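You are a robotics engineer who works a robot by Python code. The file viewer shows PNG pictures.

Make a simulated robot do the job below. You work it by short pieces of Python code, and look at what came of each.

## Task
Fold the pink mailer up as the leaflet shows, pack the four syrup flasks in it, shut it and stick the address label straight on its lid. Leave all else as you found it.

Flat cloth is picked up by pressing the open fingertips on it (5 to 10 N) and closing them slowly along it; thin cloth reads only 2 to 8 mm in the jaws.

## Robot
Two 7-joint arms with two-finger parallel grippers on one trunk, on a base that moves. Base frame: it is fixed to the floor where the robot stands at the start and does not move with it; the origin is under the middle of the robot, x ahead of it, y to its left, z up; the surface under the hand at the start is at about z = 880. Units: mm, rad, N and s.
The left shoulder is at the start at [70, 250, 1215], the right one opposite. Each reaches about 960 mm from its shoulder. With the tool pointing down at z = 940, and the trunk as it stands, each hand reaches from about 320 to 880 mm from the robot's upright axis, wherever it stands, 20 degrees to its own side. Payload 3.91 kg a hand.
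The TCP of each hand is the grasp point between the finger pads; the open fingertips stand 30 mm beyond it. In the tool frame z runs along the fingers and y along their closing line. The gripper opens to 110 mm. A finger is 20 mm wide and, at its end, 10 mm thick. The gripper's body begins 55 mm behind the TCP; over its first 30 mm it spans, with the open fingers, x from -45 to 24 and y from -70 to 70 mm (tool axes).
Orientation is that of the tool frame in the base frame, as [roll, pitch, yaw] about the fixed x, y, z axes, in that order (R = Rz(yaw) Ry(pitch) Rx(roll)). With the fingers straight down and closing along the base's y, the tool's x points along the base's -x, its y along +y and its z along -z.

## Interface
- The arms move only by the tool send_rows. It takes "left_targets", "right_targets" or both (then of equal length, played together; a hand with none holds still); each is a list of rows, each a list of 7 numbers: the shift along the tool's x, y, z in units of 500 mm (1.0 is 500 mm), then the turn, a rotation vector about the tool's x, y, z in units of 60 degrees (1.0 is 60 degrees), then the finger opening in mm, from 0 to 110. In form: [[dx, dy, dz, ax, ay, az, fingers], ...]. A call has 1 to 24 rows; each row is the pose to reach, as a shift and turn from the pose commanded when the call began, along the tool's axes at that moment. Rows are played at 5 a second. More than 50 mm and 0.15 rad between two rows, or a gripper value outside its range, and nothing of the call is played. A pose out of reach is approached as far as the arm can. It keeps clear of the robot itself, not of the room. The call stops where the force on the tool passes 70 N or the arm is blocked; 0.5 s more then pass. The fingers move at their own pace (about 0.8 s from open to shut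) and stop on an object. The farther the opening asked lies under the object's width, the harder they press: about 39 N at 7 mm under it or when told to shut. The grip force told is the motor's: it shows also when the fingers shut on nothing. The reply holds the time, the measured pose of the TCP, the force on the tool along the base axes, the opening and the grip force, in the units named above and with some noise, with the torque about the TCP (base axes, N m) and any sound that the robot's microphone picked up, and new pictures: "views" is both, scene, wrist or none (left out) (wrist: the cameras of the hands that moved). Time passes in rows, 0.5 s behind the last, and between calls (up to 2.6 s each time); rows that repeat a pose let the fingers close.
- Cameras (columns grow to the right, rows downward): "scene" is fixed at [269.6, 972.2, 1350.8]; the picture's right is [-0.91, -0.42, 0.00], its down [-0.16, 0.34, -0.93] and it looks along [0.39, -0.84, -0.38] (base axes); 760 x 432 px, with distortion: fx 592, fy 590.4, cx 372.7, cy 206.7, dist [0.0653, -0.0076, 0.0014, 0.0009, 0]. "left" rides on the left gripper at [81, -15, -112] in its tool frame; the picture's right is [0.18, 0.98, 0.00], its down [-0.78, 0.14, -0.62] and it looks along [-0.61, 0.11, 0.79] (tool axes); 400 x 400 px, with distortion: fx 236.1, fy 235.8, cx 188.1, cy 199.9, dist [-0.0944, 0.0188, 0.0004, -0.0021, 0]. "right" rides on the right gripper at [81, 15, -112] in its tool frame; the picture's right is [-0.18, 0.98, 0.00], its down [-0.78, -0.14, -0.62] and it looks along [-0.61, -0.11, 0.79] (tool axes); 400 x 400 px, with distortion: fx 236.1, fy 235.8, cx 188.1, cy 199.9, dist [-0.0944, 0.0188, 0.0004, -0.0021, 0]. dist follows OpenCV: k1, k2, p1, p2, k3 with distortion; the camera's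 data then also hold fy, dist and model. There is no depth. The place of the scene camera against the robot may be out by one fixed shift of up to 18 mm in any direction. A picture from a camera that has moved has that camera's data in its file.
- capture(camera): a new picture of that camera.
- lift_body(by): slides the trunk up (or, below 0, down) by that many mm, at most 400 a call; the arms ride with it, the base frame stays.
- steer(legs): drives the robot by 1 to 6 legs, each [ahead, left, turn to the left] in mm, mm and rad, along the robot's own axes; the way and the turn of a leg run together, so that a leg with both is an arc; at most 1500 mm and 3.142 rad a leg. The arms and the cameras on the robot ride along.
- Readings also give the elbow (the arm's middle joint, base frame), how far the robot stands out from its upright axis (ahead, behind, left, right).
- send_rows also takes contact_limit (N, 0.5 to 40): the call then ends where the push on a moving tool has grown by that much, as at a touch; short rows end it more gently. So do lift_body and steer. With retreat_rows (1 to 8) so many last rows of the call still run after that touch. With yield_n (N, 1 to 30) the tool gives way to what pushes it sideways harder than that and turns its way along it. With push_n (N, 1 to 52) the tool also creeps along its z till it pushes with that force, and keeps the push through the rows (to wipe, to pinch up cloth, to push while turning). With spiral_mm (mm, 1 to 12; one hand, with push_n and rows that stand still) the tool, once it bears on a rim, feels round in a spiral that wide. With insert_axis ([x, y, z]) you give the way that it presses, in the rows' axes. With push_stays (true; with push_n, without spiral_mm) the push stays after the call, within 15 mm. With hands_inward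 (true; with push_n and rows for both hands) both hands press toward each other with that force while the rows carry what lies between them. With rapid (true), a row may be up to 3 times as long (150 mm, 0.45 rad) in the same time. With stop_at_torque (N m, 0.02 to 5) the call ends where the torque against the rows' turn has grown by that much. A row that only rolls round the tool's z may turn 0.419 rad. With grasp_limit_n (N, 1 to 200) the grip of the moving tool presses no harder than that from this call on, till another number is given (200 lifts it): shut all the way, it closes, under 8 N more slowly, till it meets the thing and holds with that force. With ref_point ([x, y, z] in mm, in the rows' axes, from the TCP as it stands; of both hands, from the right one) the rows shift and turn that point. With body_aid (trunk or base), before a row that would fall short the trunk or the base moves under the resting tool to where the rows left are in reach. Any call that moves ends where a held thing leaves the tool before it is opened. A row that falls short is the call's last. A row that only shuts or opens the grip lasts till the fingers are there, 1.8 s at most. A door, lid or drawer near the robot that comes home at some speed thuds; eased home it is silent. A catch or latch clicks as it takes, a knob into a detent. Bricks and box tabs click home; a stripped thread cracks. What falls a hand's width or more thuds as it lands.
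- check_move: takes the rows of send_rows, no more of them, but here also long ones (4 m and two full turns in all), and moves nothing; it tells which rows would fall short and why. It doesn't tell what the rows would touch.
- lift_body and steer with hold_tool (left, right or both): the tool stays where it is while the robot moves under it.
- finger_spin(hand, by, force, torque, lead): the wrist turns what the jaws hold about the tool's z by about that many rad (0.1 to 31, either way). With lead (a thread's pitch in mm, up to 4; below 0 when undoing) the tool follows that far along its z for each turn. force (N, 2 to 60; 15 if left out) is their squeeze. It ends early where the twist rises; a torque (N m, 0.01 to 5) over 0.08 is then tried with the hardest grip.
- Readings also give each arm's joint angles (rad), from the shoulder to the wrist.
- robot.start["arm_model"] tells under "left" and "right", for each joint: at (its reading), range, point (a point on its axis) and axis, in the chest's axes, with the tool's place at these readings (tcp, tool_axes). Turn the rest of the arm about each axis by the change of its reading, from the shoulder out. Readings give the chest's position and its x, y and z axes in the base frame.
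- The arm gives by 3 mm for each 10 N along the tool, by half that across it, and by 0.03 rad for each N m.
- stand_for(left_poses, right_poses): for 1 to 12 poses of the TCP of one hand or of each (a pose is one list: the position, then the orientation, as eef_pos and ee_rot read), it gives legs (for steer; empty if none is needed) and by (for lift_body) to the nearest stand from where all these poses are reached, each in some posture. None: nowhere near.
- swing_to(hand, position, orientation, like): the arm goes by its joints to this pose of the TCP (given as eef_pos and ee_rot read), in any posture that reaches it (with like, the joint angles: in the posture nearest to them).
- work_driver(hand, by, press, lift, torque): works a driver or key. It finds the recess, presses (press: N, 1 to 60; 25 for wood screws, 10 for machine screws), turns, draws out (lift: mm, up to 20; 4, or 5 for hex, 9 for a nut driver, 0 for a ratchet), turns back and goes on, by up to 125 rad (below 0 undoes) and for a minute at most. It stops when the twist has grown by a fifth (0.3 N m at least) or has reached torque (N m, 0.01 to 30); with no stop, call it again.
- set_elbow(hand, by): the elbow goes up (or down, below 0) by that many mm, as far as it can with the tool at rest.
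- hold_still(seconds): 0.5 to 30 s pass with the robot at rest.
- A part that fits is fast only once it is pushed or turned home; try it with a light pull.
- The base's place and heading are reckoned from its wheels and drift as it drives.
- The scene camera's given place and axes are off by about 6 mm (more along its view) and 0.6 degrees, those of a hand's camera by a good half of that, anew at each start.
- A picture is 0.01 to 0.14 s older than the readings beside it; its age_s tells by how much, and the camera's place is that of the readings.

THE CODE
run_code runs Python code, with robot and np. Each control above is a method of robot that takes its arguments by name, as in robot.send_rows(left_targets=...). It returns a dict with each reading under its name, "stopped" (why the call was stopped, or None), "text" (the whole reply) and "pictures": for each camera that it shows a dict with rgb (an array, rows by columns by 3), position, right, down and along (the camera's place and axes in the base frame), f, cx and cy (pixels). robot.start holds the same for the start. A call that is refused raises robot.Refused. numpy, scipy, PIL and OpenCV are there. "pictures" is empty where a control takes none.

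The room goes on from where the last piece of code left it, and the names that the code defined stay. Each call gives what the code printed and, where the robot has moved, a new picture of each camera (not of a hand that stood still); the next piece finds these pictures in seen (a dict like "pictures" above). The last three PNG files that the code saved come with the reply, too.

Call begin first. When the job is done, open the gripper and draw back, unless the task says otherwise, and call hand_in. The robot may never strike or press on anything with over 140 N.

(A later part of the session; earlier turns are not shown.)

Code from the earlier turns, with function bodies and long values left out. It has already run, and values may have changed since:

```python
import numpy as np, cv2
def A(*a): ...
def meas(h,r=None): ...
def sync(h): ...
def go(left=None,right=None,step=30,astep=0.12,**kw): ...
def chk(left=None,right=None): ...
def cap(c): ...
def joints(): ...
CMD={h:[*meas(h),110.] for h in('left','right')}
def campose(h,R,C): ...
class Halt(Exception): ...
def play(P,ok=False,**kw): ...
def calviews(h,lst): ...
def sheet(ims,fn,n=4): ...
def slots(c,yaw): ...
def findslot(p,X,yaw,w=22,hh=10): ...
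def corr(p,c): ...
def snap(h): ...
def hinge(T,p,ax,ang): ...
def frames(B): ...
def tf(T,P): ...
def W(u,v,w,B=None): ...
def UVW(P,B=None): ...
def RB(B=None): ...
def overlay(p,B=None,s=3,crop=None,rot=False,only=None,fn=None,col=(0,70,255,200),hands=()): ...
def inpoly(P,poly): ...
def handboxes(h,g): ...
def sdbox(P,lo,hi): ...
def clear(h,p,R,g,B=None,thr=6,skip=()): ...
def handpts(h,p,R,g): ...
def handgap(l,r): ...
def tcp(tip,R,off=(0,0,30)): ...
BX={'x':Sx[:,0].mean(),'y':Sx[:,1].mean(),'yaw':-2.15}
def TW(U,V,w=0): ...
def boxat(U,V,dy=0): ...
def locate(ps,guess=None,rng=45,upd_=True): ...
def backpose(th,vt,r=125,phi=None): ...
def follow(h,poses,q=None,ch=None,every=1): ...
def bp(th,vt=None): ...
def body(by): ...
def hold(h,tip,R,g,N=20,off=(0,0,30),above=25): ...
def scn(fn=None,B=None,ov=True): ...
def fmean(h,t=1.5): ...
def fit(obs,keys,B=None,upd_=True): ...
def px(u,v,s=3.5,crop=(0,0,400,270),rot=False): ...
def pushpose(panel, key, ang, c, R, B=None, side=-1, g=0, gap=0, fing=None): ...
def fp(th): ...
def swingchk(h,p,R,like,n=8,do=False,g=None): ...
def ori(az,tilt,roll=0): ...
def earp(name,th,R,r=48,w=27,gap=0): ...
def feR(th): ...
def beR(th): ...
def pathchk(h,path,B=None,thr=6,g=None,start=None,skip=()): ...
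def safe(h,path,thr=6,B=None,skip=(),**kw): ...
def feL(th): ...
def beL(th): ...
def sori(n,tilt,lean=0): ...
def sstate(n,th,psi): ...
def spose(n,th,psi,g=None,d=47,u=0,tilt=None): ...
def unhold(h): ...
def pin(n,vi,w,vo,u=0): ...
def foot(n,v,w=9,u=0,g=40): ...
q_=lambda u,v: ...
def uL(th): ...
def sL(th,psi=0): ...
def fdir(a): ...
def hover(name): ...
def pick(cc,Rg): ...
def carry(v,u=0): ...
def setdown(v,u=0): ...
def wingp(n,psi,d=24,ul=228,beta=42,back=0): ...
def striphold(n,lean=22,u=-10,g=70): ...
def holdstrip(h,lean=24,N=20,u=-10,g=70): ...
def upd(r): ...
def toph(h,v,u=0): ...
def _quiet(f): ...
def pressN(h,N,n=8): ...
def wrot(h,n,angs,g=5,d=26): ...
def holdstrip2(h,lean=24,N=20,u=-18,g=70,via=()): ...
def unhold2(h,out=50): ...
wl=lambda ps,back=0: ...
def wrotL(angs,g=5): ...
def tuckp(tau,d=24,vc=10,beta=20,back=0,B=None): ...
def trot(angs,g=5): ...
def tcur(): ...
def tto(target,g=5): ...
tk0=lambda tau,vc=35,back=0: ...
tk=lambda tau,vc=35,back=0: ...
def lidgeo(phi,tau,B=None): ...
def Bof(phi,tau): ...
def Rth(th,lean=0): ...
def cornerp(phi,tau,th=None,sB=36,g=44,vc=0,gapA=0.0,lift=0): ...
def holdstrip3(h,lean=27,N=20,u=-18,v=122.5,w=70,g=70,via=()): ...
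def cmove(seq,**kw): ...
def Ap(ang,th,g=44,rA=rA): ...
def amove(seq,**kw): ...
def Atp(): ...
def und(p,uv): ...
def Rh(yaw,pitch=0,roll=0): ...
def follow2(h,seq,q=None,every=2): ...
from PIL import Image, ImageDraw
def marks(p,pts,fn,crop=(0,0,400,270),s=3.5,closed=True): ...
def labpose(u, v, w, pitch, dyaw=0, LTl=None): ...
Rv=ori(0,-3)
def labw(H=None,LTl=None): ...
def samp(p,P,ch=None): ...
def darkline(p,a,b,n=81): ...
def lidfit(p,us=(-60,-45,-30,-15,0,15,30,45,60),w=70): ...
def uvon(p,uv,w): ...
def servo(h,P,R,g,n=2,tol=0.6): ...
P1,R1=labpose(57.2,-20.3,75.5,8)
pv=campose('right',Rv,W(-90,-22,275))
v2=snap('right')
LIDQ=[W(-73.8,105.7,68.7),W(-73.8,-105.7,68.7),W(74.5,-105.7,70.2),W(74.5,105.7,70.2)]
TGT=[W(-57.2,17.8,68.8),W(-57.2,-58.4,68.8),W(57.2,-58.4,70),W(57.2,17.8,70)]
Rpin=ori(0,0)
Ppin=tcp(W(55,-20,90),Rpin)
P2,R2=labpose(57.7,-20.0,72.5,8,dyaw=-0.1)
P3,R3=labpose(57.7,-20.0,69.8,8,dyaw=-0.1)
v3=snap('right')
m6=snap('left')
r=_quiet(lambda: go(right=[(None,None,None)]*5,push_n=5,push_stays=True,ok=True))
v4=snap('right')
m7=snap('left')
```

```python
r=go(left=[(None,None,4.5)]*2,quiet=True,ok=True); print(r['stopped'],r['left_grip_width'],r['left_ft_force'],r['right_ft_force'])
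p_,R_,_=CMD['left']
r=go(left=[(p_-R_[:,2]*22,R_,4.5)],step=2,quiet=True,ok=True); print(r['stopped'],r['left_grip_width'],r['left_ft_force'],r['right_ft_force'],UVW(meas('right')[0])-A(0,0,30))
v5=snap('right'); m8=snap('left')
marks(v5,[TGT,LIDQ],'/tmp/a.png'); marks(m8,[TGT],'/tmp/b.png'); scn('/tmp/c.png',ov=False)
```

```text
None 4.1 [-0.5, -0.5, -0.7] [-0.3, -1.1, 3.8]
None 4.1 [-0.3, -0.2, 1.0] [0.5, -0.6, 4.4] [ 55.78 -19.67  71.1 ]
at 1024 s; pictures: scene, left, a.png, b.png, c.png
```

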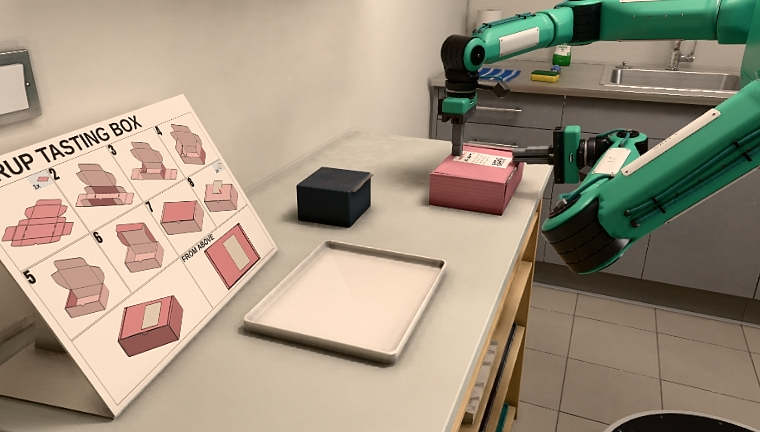

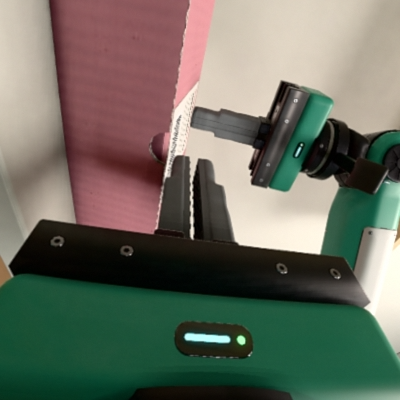

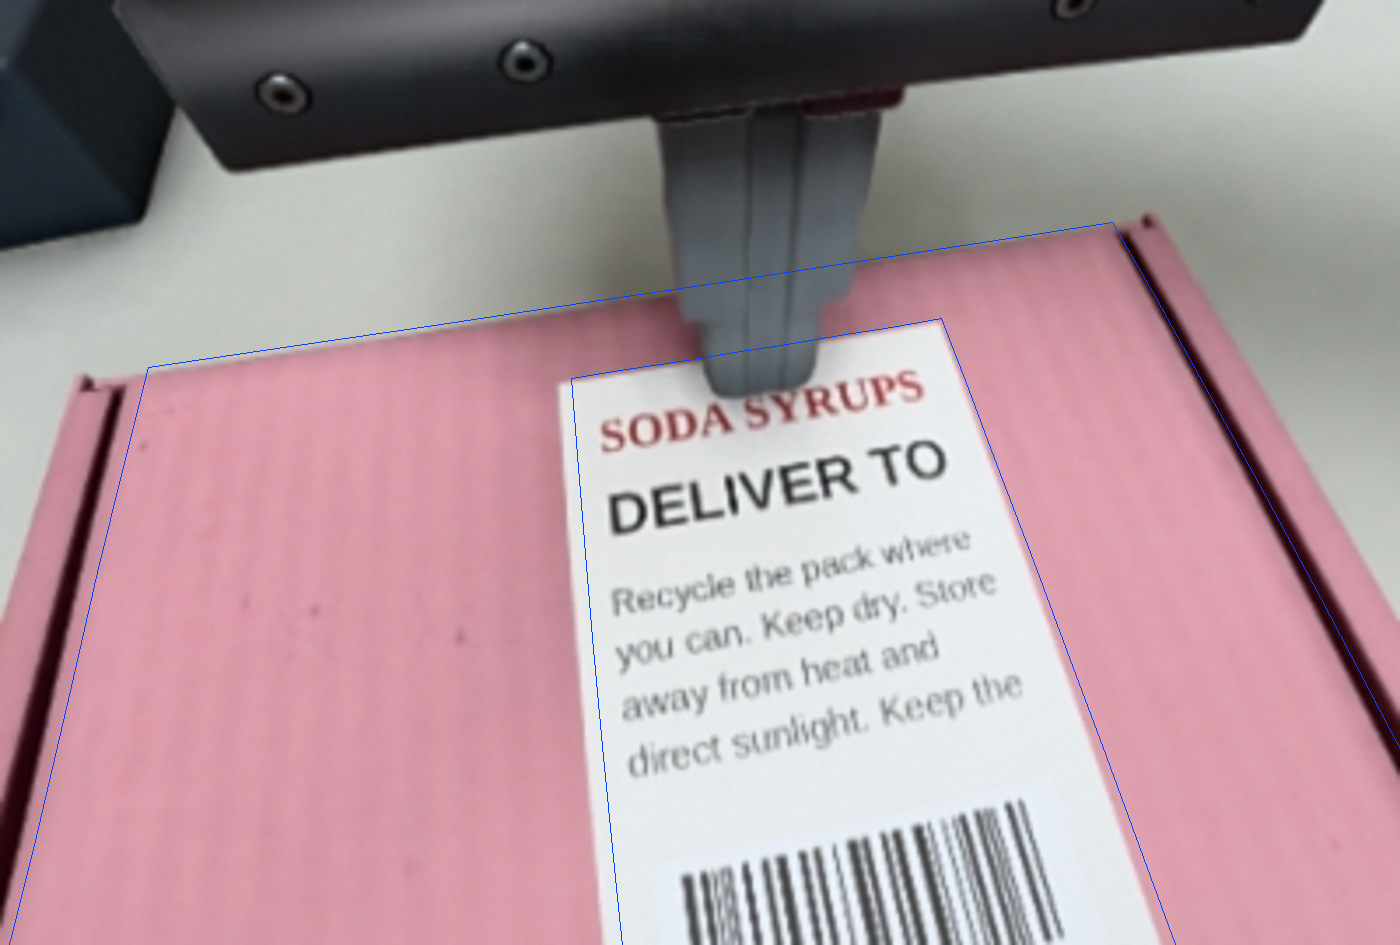

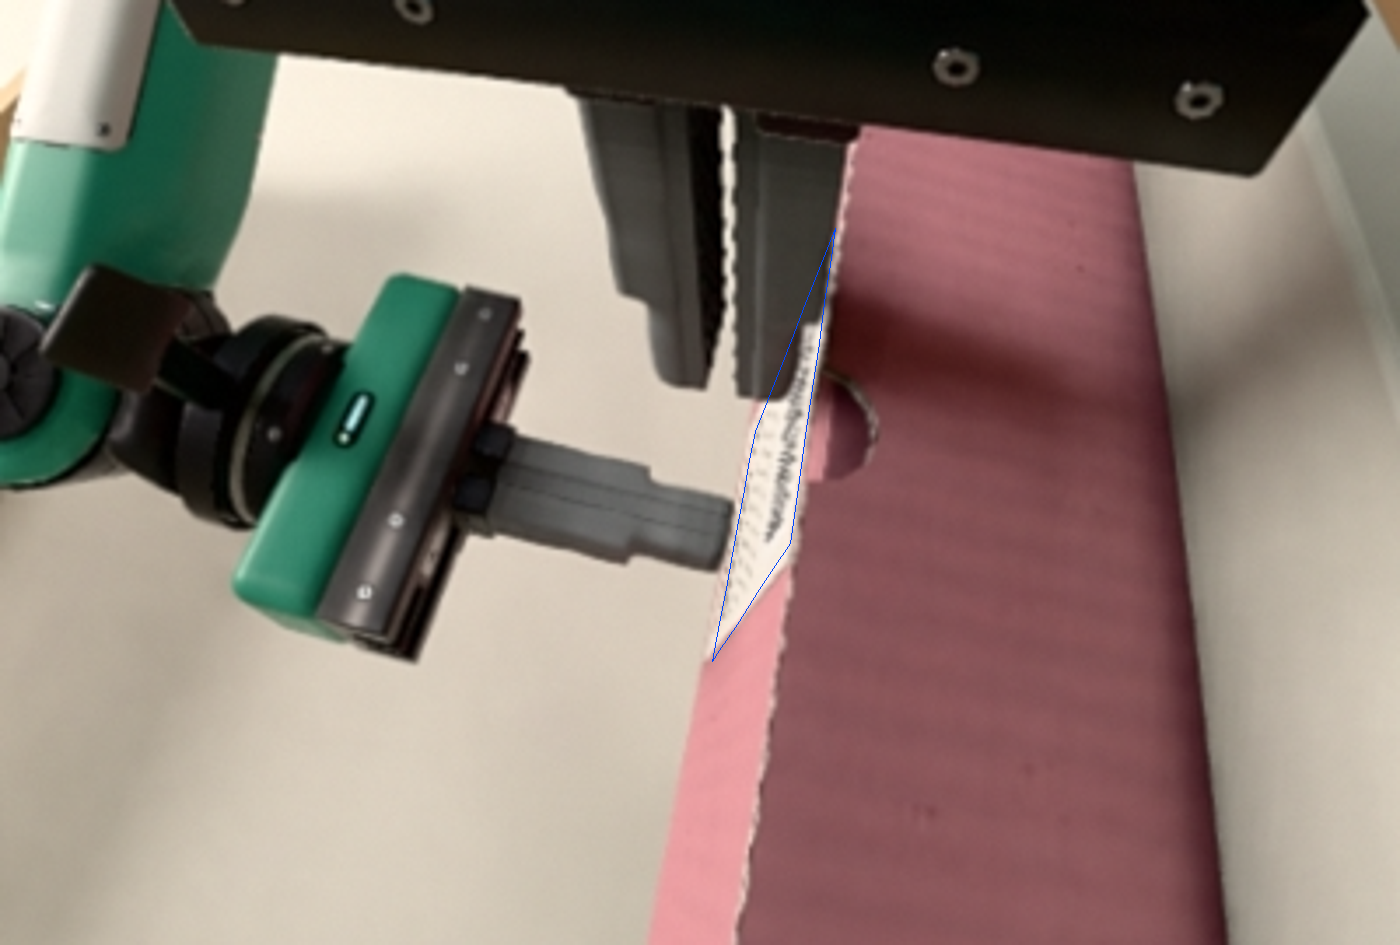

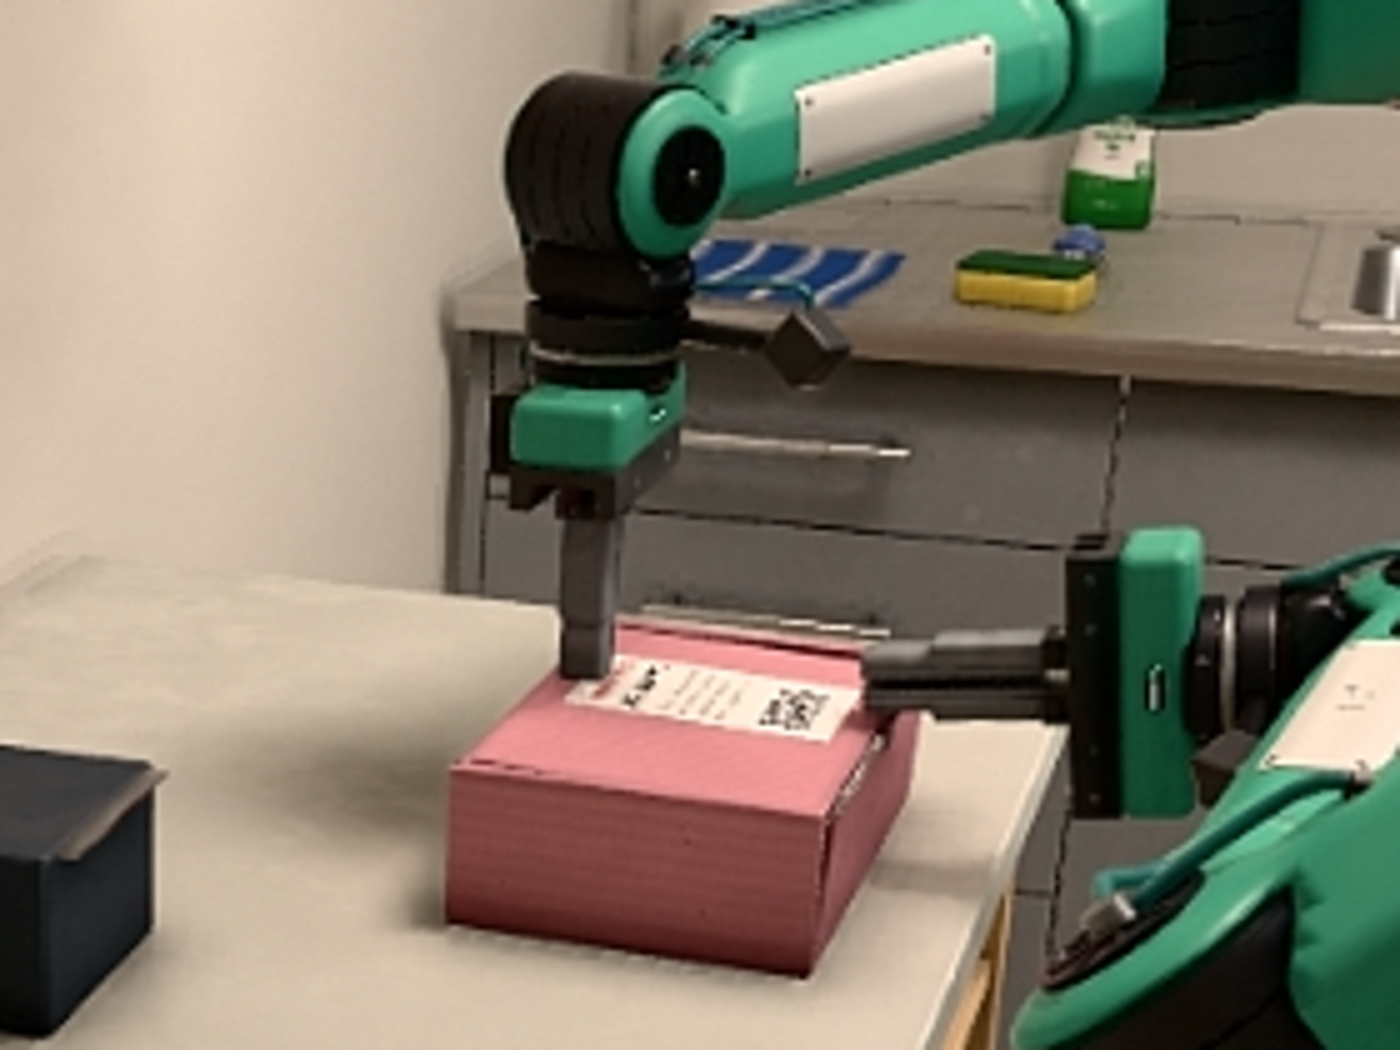

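```python
p_,R_,_=CMD['left']
path=[(p_+A(-8,0,30),R_,10),(p_+A(0,60,110),Rh(0,15),30),(A(540,60,1130),Rh(-20,45),40)]
print(chk(left=path)['text']); safe('left',path,thr=2)
unhold('right')
pv=campose('right',Rv,W(-92,-10,262)); safe('right',[(CMD['right'][0]+A(0,0,20),Rpin,0),(pv,Rv,108)])
robot.hold_still(seconds=0.5)
v6=snap('right'); marks(v6,[TGT,LIDQ],'/tmp/a.png')
def edge(p,a,b,n=61):
    P=np.array([a+(b-a)*t for t in np.linspace(0,1,n)]); s=samp(p,P); g=s[:,1]/np.maximum(1,s[:,0]); lo,hi=g[:8].mean(),g[-8:].mean(); f=np.clip((g-lo)/(hi-lo),0,1); return a+(b-a)*(1-f.mean())
def labfit(p):
    res=[]
    for v0,s_ in ((18,1),(-58,-1)):
        pts=np.array([UVW(edge(p,W(u,v0+7*s_,69.4+u*0.012),W(u,v0-7*s_,69.4+u*0.012))) for u in (-50,-35,-20,-5,10,25)]); k=np.polyfit(pts[:,0],pts[:,1],1); res.append(k); print('side',pts[:,1].round(1),'deg %.2f'%np.degrees(k[0]))
    e=[]
    for u0,s_ in ((57,1),(-57,-1)):
        pts=np.array([UVW(edge(p,W(u0+7*s_,v,69.4+u0*0.012),W(u0-7*s_,v,69.4+u0*0.012))) for v in (-50,-35,-20,-5,10)]); k=np.polyfit(pts[:,1],pts[:,0],1); e.append(pts[:,0].mean()); print('end',pts[:,0].round(1),'deg %.2f'%-np.degrees(k[0]))
    return np.mean(e),(res[0][1]+res[1][1])/2,np.degrees(res[0][0]+res[1][0])/2
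print('label u,v,yaw',labfit(v6)); print('lid v,yaw',lidfit(v6,us=(-60,-45,-30,-15,0,15,30)))
```

```text
every row is in reach
every row is in reach
  !! (array([-95.,  29., 183.]), [], 11)
  !! (array([-94.,  36., 192.]), [], 10)
Traceback (most recent call last):
  File "code132", line 3, in <module>
    print(chk(left=path)['text']); safe('left',path,thr=2)
                                   ~~~~^^^^^^^^^^^^^^^^^^^
  File "code40", line 10, in safe
    if not pathchk(h,path,B,thr,skip=skip): raise Halt('path not clear')
                                            ^^^^^^^^^^^^^^^^^^^^^^^^^^^^
Halt: path not clear
at 1024 s; pictures: scene
```

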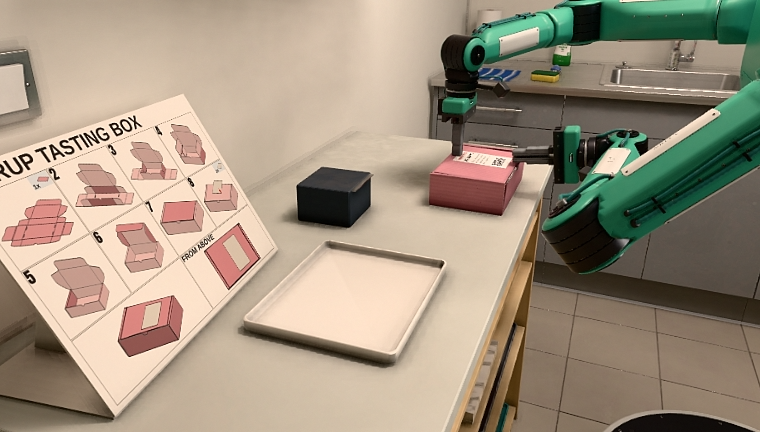

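```python
path=[(p_+A(-10,0,25),R_,10),(p_+A(-10,150,45),Rh(0,10),30),(p_+A(20,230,130),Rh(-10,25),30),(A(540,100,1130),Rh(-20,45),40)]
print(chk(left=path)['text']); safe('left',path,thr=2)
unhold('right')
pv=campose('right',Rv,W(-92,-10,262)); safe('right',[(CMD['right'][0]+A(0,0,20),Rpin,0),(pv,Rv,108)])
robot.hold_still(seconds=0.5)
v6=snap('right'); marks(v6,[TGT,LIDQ],'/tmp/a.png')
def edge(p,a,b,n=61):
    P=np.array([a+(b-a)*t for t in np.linspace(0,1,n)]); s=samp(p,P); g=s[:,1]/np.maximum(1,s[:,0]); lo,hi=g[:8].mean(),g[-8:].mean(); f=np.clip((g-lo)/(hi-lo),0,1); return a+(b-a)*(1-f.mean())
def labfit(p):
    res=[]
    for v0,s_ in ((18,1),(-58,-1)):
        pts=np.array([UVW(edge(p,W(u,v0+7*s_,69.4+u*0.012),W(u,v0-7*s_,69.4+u*0.012))) for u in (-50,-35,-20,-5,10,25)]); k=np.polyfit(pts[:,0],pts[:,1],1); res.append(k); print('side',pts[:,1].round(1),'deg %.2f'%np.degrees(k[0]))
    e=[]
    for u0,s_ in ((57,1),(-57,-1)):
        pts=np.array([UVW(edge(p,W(u0+7*s_,v,69.4+u0*0.012),W(u0-7*s_,v,69.4+u0*0.012))) for v in (-50,-35,-20,-5,10)]); k=np.polyfit(pts[:,1],pts[:,0],1); e.append(pts[:,0].mean()); print('end',pts[:,0].round(1),'deg %.2f'%-np.degrees(k[0]))
    return np.mean(e),(res[0][1]+res[1][1])/2,np.degrees(res[0][0]+res[1][0])/2
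print('label u,v,yaw',labfit(v6)); print('lid v,yaw',lidfit(v6,us=(-60,-45,-30,-15,0,15,30)))
```

```text
every row is in reach
every row is in reach
side [20.1 20.1 20.2 20.2 20.3 20.3] deg 0.17
side [-56.3 -56.4 -56.6 -56.7 -56.9 -57. ] deg -0.52
end [56.7 56.5 56.4 56.5 56.4] deg 0.24
end [-60.  -59.9 -59.9 -59.7 -60. ] deg -0.07
label u,v,yaw (-1.690466062858956, -18.25785375965811, -0.17712363323555094)
1 [109.2 109.1 109.3 109.5 109.6 109.9 109.9] slope deg 0.55 v0 109.66
-1 [-104.6 -104.7 -104.8 -104.9 -105.5 -104.8 -105.3] slope deg -0.39 v0 -105.04
lid v,yaw (2.312816861369612, 0.08089559821094533)
at 1032 s; pictures: scene, right, left, a.png
```

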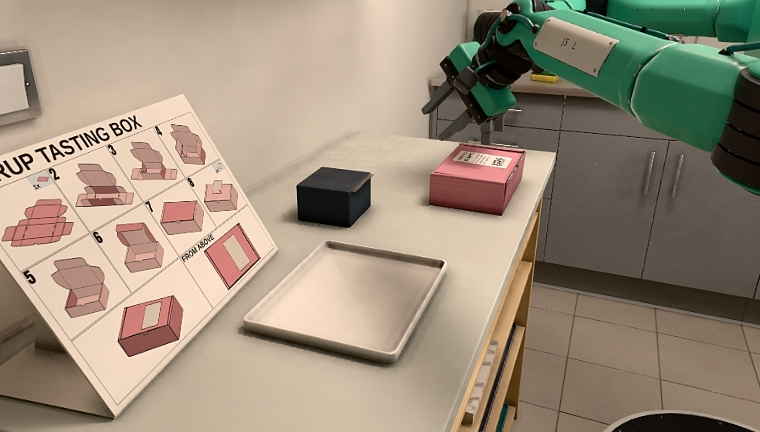

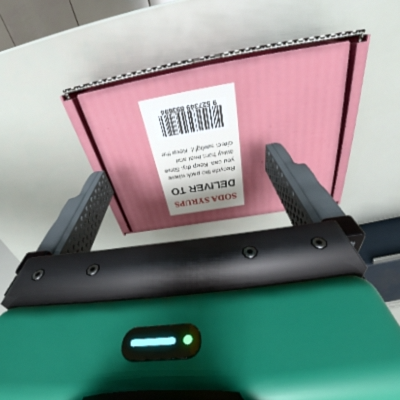

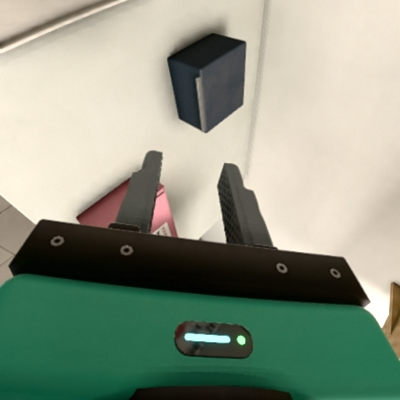

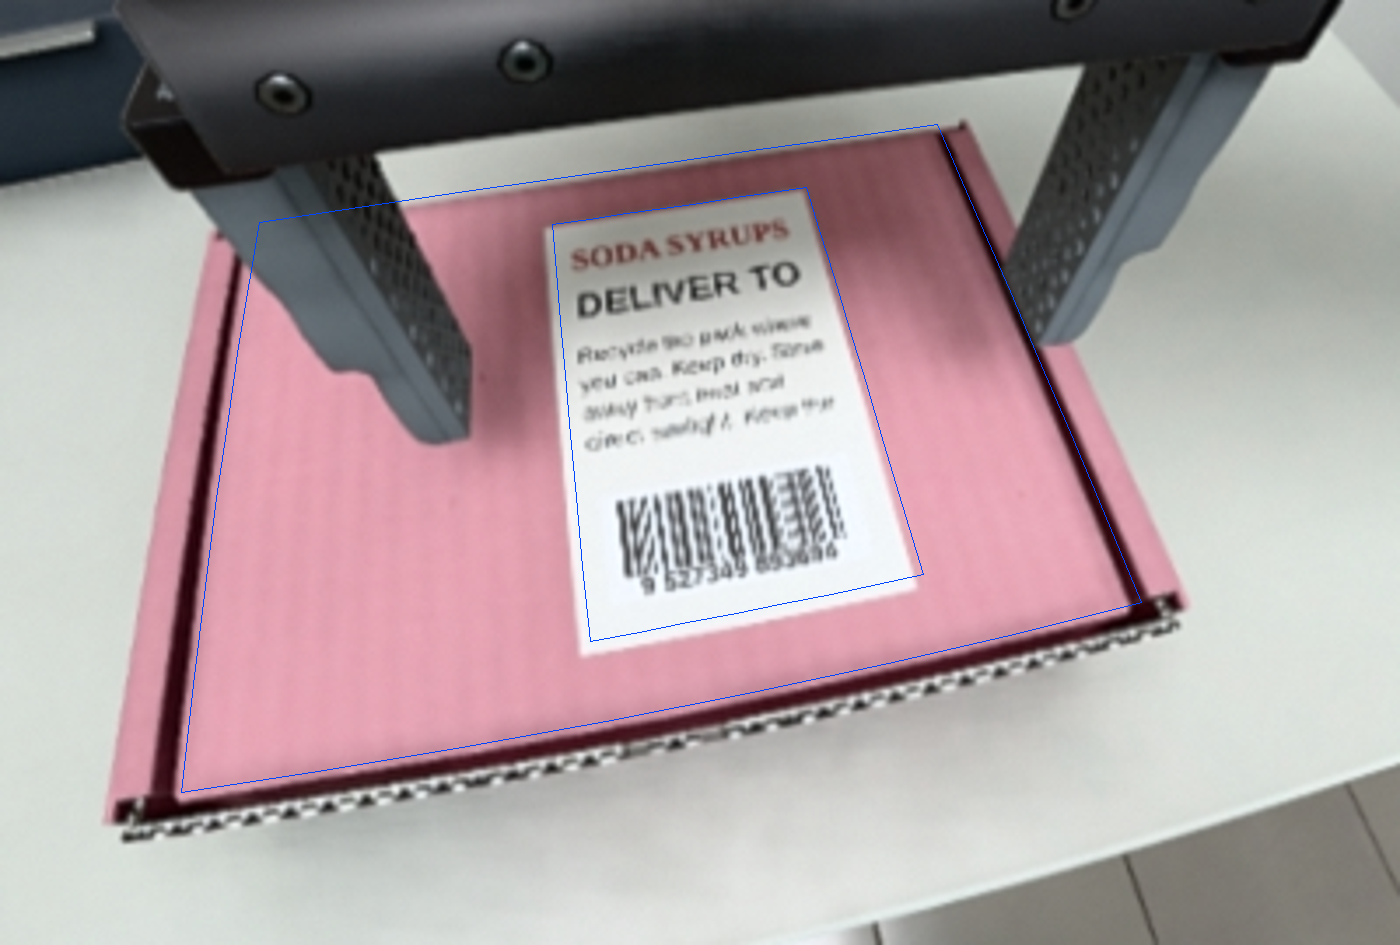

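```python
def dab(u,v,g,N=12,n=6):
    go(right=[(tcp(W(u,v,82),Rpin),Rpin,g)]*2,quiet=True,ok=True); sync('right')
    go(right=[(tcp(W(u,v,74),Rpin),Rpin,g)],quiet=True,ok=True,step=4)
    r=_quiet(lambda: go(right=[(tcp(W(u,v,65),Rpin),Rpin,g)],step=1,contact_limit=2.5,quiet=True,ok=True)); w0=UVW(meas('right')[0])[2]-30
    r=_quiet(lambda: go(right=[(None,None,None)]*n,push_n=N,ok=True)); print((u,v,g),'touch w %.1f'%w0,'->',(UVW(meas('right')[0])-A(0,0,30)).round(1),r['right_ft_force'],r['stopped'])
    p_=meas('right')[0]; _quiet(lambda: go(right=[(p_+A(0,0,14),Rpin,g)],quiet=True,ok=True,step=6)); sync('right')
go(right=[(tcp(W(-2,-19,100),Rpin),Rpin,0)]*3,quiet=True,ok=True)
dab(-2,-19,0,N=14,n=8)
for u in (22,42,-22,-44): dab(u,-19,44)
```

```text
(-2, -19, 0) touch w 69.5 -> [ -1.8 -18.9  69.1] [-0.3, -3.0, 13.3] None
(22, -19, 44) touch w 70.1 -> [ 22.2 -18.4  70. ] [-3.0, -1.2, 12.2] None
(42, -19, 44) touch w 71.3 -> [ 41.6 -16.2  70.4] [-1.0, 0.5, 11.8] None
(-22, -19, 44) touch w 69.0 -> [-22.2 -17.5  69.1] [-3.0, -1.3, 12.1] None
(-44, -19, 44) touch w 67.5 -> [-47.  -20.7  66.7] [-1.1, -3.2, 11.1] None
at 1065 s; pictures: scene, right
```

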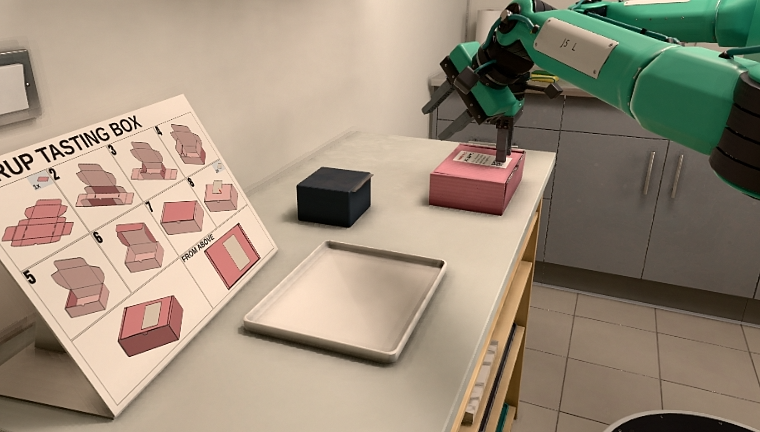

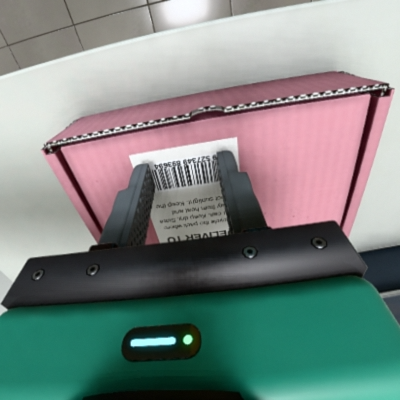

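```python
for u,g in ((-42,0),(-22,0),(0,44),(22,0),(42,0)): dab(u,-19,g)
pv=campose('right',Rv,W(-92,-10,262)); safe('right',[(CMD['right'][0]+A(0,0,20),Rpin,0),(pv,Rv,108)],thr=3)
robot.hold_still(seconds=0.5)
v7=snap('right'); marks(v7,[TGT,LIDQ],'/tmp/a.png')
print('label u,v,yaw',labfit(v7)); print('lid v,yaw',lidfit(v7,us=(-60,-45,-30,-15,0,15,30)))
```

```text
(-42, -19, 0) touch w 68.2 -> [-41.7 -18.   67.7] [-0.9, 0.3, 12.9] None
(-22, -19, 0) touch w 68.9 -> [-20.  -18.3  68.4] [-0.9, 0.1, 12.8] None
(0, -19, 44) touch w 69.6 -> [  0.3 -20.4  69.3] [-0.9, -3.3, 11.2] None
(22, -19, 0) touch w 70.8 -> [ 23.6 -17.3  70.3] [-0.1, -2.2, 11.0] None
(42, -19, 0) touch w 71.0 -> [ 42.2 -20.   70.8] [-3.1, -1.8, 12.1] None
side [21.1 20.9 21.2 21.3 21.4 21.5] deg 0.39
side [-55.7 -55.8 -55.8 -55.9 -56.1 -56.1] deg -0.33
end [59.1 59.2 59.2 58.9 58.8] deg 0.36
end [-58.1 -58.1 -58.3 -58.3 -58.3] deg 0.23
label u,v,yaw (0.4030715843069501, -17.327576655842762, 0.02908275296978637)
1 [110.3 110.4 110.6 110.8 111.  111.2 111.5] slope deg 0.77 v0 111.04
code126:6: RuntimeWarning: invalid value encountered in scalar divide
  P=np.array([a+(b-a)*t for t in np.linspace(0,1,n)]); s=samp(p,P).sum(1); s=np.maximum(0,np.percentile(s,70)*0.8-s); t=(s*np.linspace(0,1,n)).sum()/s.sum(); return a+(b-a)*t
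Traceback (most recent call last):
  File "code135", line 5, in <module>
    print('label u,v,yaw',labfit(v7)); print('lid v,yaw',lidfit(v7,us=(-60,-45,-30,-15,0,15,30)))
                                                         ~~~~~~^^^^^^^^^^^^^^^^^^^^^^^^^^^^^^^^^
  File "code126", line 10, in lidfit
    pts=np.array([UVW(darkline(p,W(u,s_*100,w),W(u,s_*115,w))) for u in us]); k=np.polyfit(pts[:,0],pts[:,1],1); out[s_]=k; print(s_,pts[:,1].round(1),'slope deg %.2f v0 %.2f'%(np.degrees(k[0]),k[1]))
                                                                                ~~~~~~~~~~^^^^^^^^^^^^^^^^^^^^^
numpy.linalg.LinAlgError: SVD did not converge in Linear Least Squares
at 1097 s; pictures: scene, right, a.png
```

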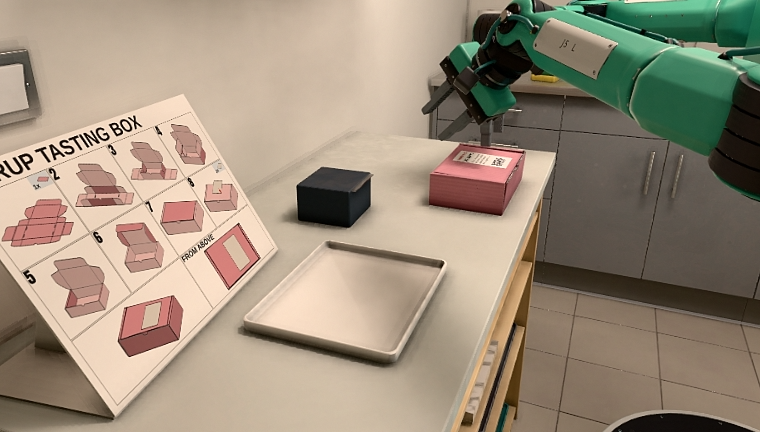

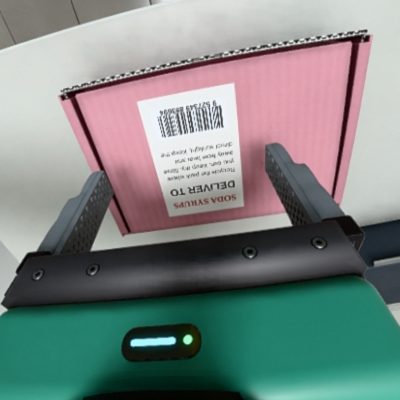

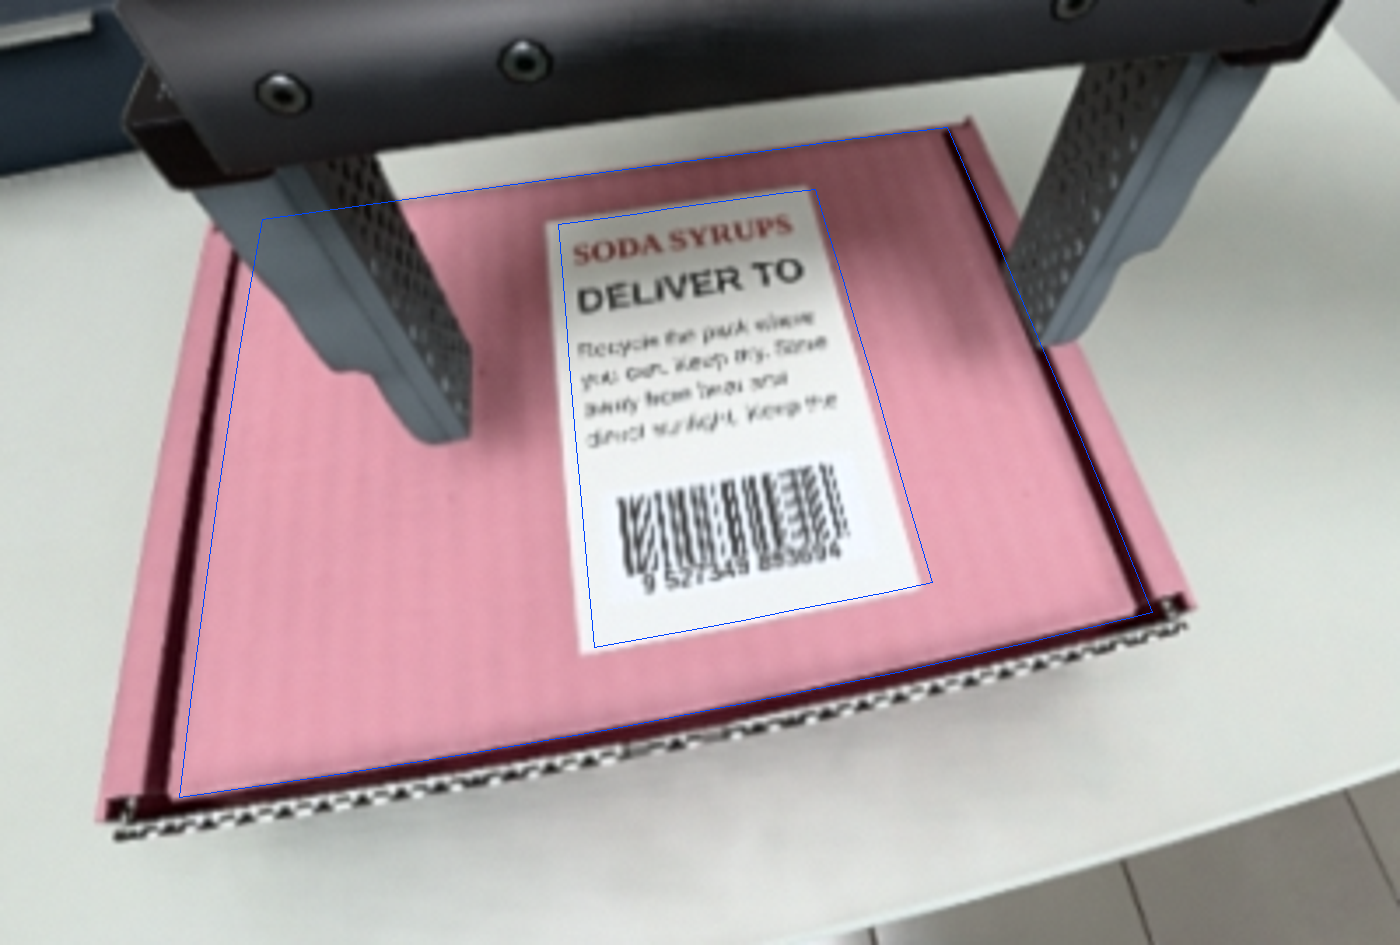

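```python
def relfit(p):
    a=labfit(p); b=lidfit(p,us=(-60,-50,-40,-30,-20,-10)); 
    fr=np.mean([UVW(darkline(p,W(-66,v,68),W(-82,v,68)))[0] for v in (-70,-40,40,70)])
    print('label vs lid: v %.1f yaw %.2f, centre from front gap %.1f'%(a[1]-b[0],a[2]-b[1],a[0]-fr))
relfit(v6); relfit(v7)
go(right=[(tcp(W(0,-19,100),Rpin),Rpin,0)]*3,quiet=True,ok=True); sync('right')
go(right=[(tcp(W(0,-19,75),Rpin),Rpin,0)],quiet=True,ok=True,step=6)
r=_quiet(lambda: go(right=[(tcp(W(0,-19,65),Rpin),Rpin,0)],step=1,contact_limit=2.5,quiet=True,ok=True))
r=_quiet(lambda: go(right=[(None,None,None)]*4,push_n=3,ok=True)); pa=meas('right')[0]
r=_quiet(lambda: go(right=[(CMD['right'][0]+RB()@A(0,-7,0),Rpin,0)],step=0.8,push_n=3,ok=True,quiet=True)); print('rub',UVW(meas('right')[0])-UVW(pa),r['right_ft_force'])
p_=meas('right')[0]; _quiet(lambda: go(right=[(p_+A(0,0,14),Rpin,0)],quiet=True,ok=True,step=6)); sync('right')
safe('right',[(CMD['right'][0]+A(0,0,20),Rpin,0),(pv,Rv,108)],thr=3)
robot.hold_still(seconds=0.5)
v8=snap('right'); relfit(v8)
Rs=ori(90,50); ps=campose('right',Rs,W(-10,-330,110)); print(UVW(ps))
safe('right',[(W(-10,-170,200),ori(45,20),60),(ps+A(0,0,60),Rs,60),(ps,Rs,60)])
v9=snap('right'); overlay(v9,dict(BX,front=90,back=90,lid=90),fn='/tmp/a.png',crop=(0,0,400,270),s=3.5,rot=True,only=['front','sideR','lid'])
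```

```text
side [20.1 20.1 20.2 20.2 20.3 20.3] deg 0.17
side [-56.3 -56.4 -56.6 -56.7 -56.9 -57. ] deg -0.52
end [56.7 56.5 56.4 56.5 56.4] deg 0.24
end [-60.  -59.9 -59.9 -59.7 -60. ] deg -0.07
1 [109.2 109.2 109.3 109.3 109.4 109.6] slope deg 0.51 v0 109.66
-1 [-104.6 -104.7 -104.7 -104.8 -104.8 -105. ] slope deg -0.36 v0 -104.99
label vs lid: v -20.6 yaw -0.25, centre from front gap 75.3
side [21.1 20.9 21.2 21.3 21.4 21.5] deg 0.39
side [-55.7 -55.8 -55.8 -55.9 -56.1 -56.1] deg -0.33
end [59.1 59.2 59.2 58.9 58.8] deg 0.36
end [-58.1 -58.1 -58.3 -58.3 -58.3] deg 0.23
1 [110.3 110.4 110.5 110.6 110.8 110.8] slope deg 0.64 v0 110.96
-1 [-104.2 -104.3 -104.3 -104.3 -104.3 -104.4] slope deg -0.20 v0 -104.44
label vs lid: v -20.6 yaw -0.19, centre from front gap 75.5
rub [-0.82 -6.07  1.  ] [0.8, 1.7, 2.2]
side [19.3 19.3 19.3 19.5 19.6 19.7] deg 0.31
side [-57.7 -57.7 -57.9 -57.9 -58.  -58.1] deg -0.30
end [59.  59.1 58.8 58.7 58.5] deg 0.52
end [-58.3 -58.3 -58.4 -58.3 -58.5] deg 0.14
1 [108.3 108.3 108.3 108.5 108.7 108.8] slope deg 0.62 v0 108.86
-1 [-106.1 -106.1 -106.1 -106.1 -106.2 -106.3] slope deg -0.23 v0 -106.29
label vs lid: v -20.5 yaw -0.19, centre from front gap 75.8
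[   5.   -192.14  100.06]
at 1113 s; pictures: scene, right, a.png
```

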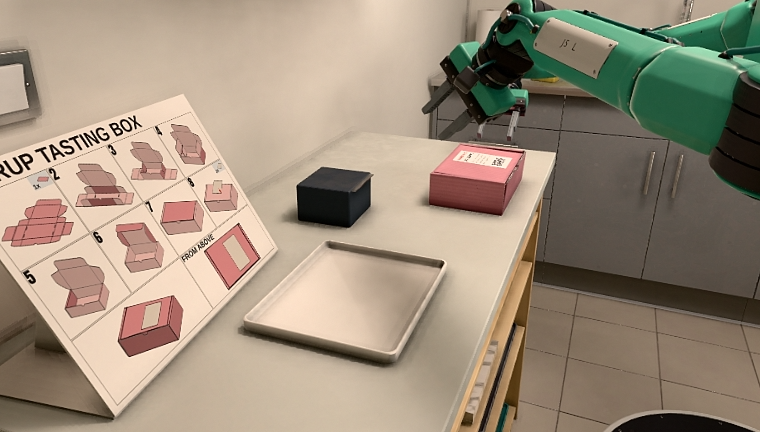

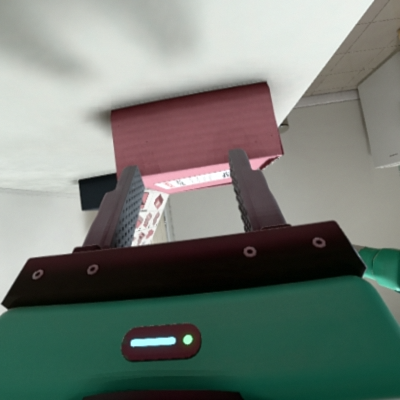

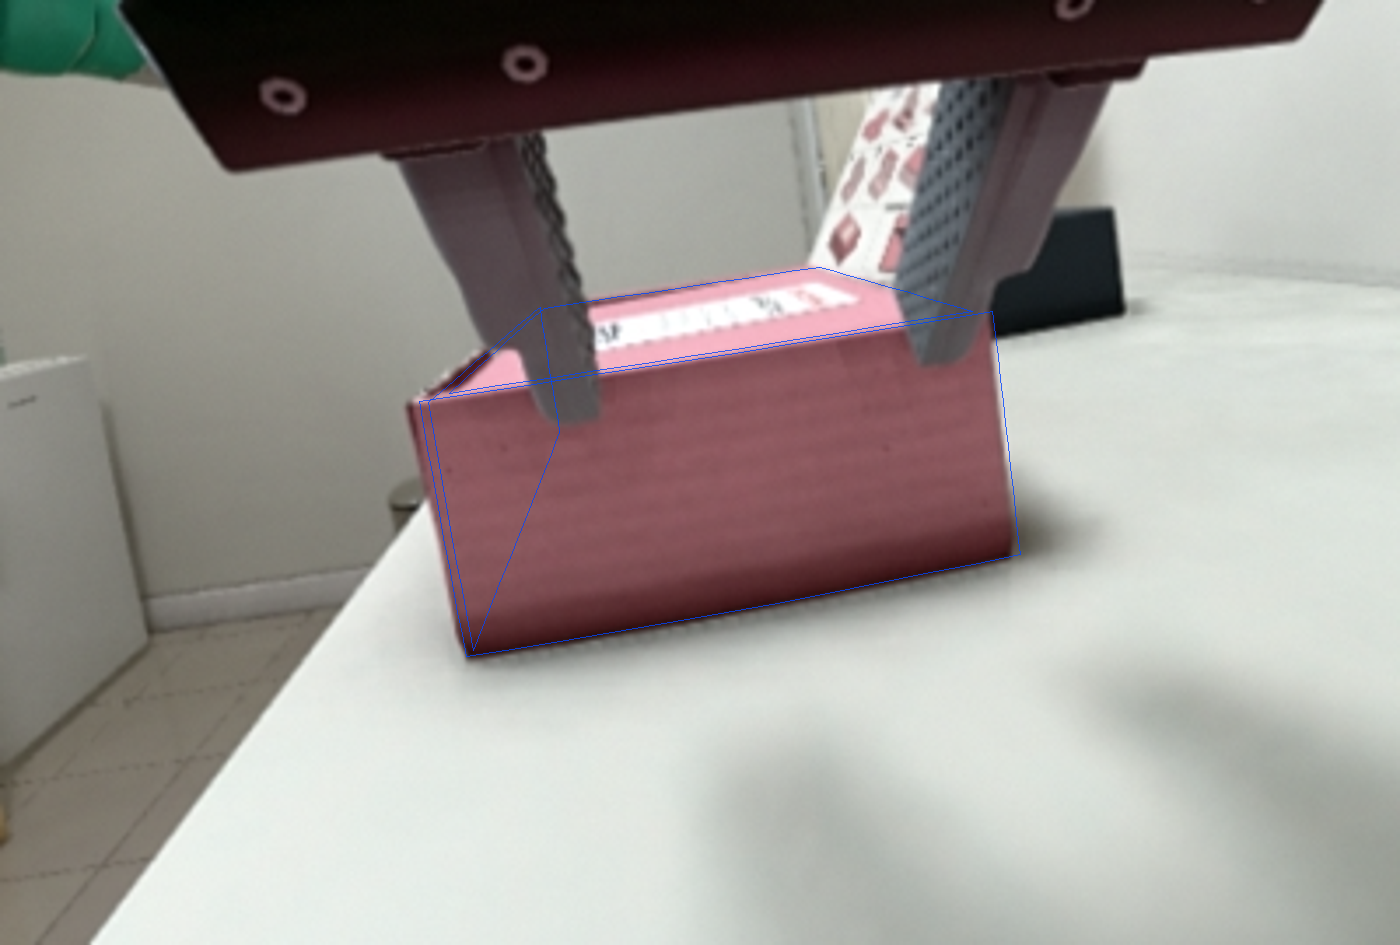

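```python
safe('right',[(ps+A(0,-20,90),Rs,90),(W(-90,-260,260),ori(45,25),90)])
safe('left',[(A(520,130,1160),ori(-50,30),90)])
r=robot.hold_still(seconds=12); print(r.get('stopped'), [l for l in r['text'].split('\n') if 'sound' in l.lower() or 'heard' in l.lower()])
fR=snap('right'); fL=snap('left'); fS=cap('scene')
s0=np.array(robot.start['pictures']['scene']['rgb'],np.uint8); s1=np.array(fS['rgb'],np.uint8)
Image.fromarray(np.vstack([s0,s1])).resize((1140,1296),Image.BICUBIC).save('/tmp/a.png')
overlay(fR,BX,fn='/tmp/b.png',crop=(0,0,400,270),s=3.5,rot=True,only=[]); scn('/tmp/c.png',ov=False)
```

```text
None []
at 1132 s; pictures: scene, right, left, a.png, b.png, c.png
```

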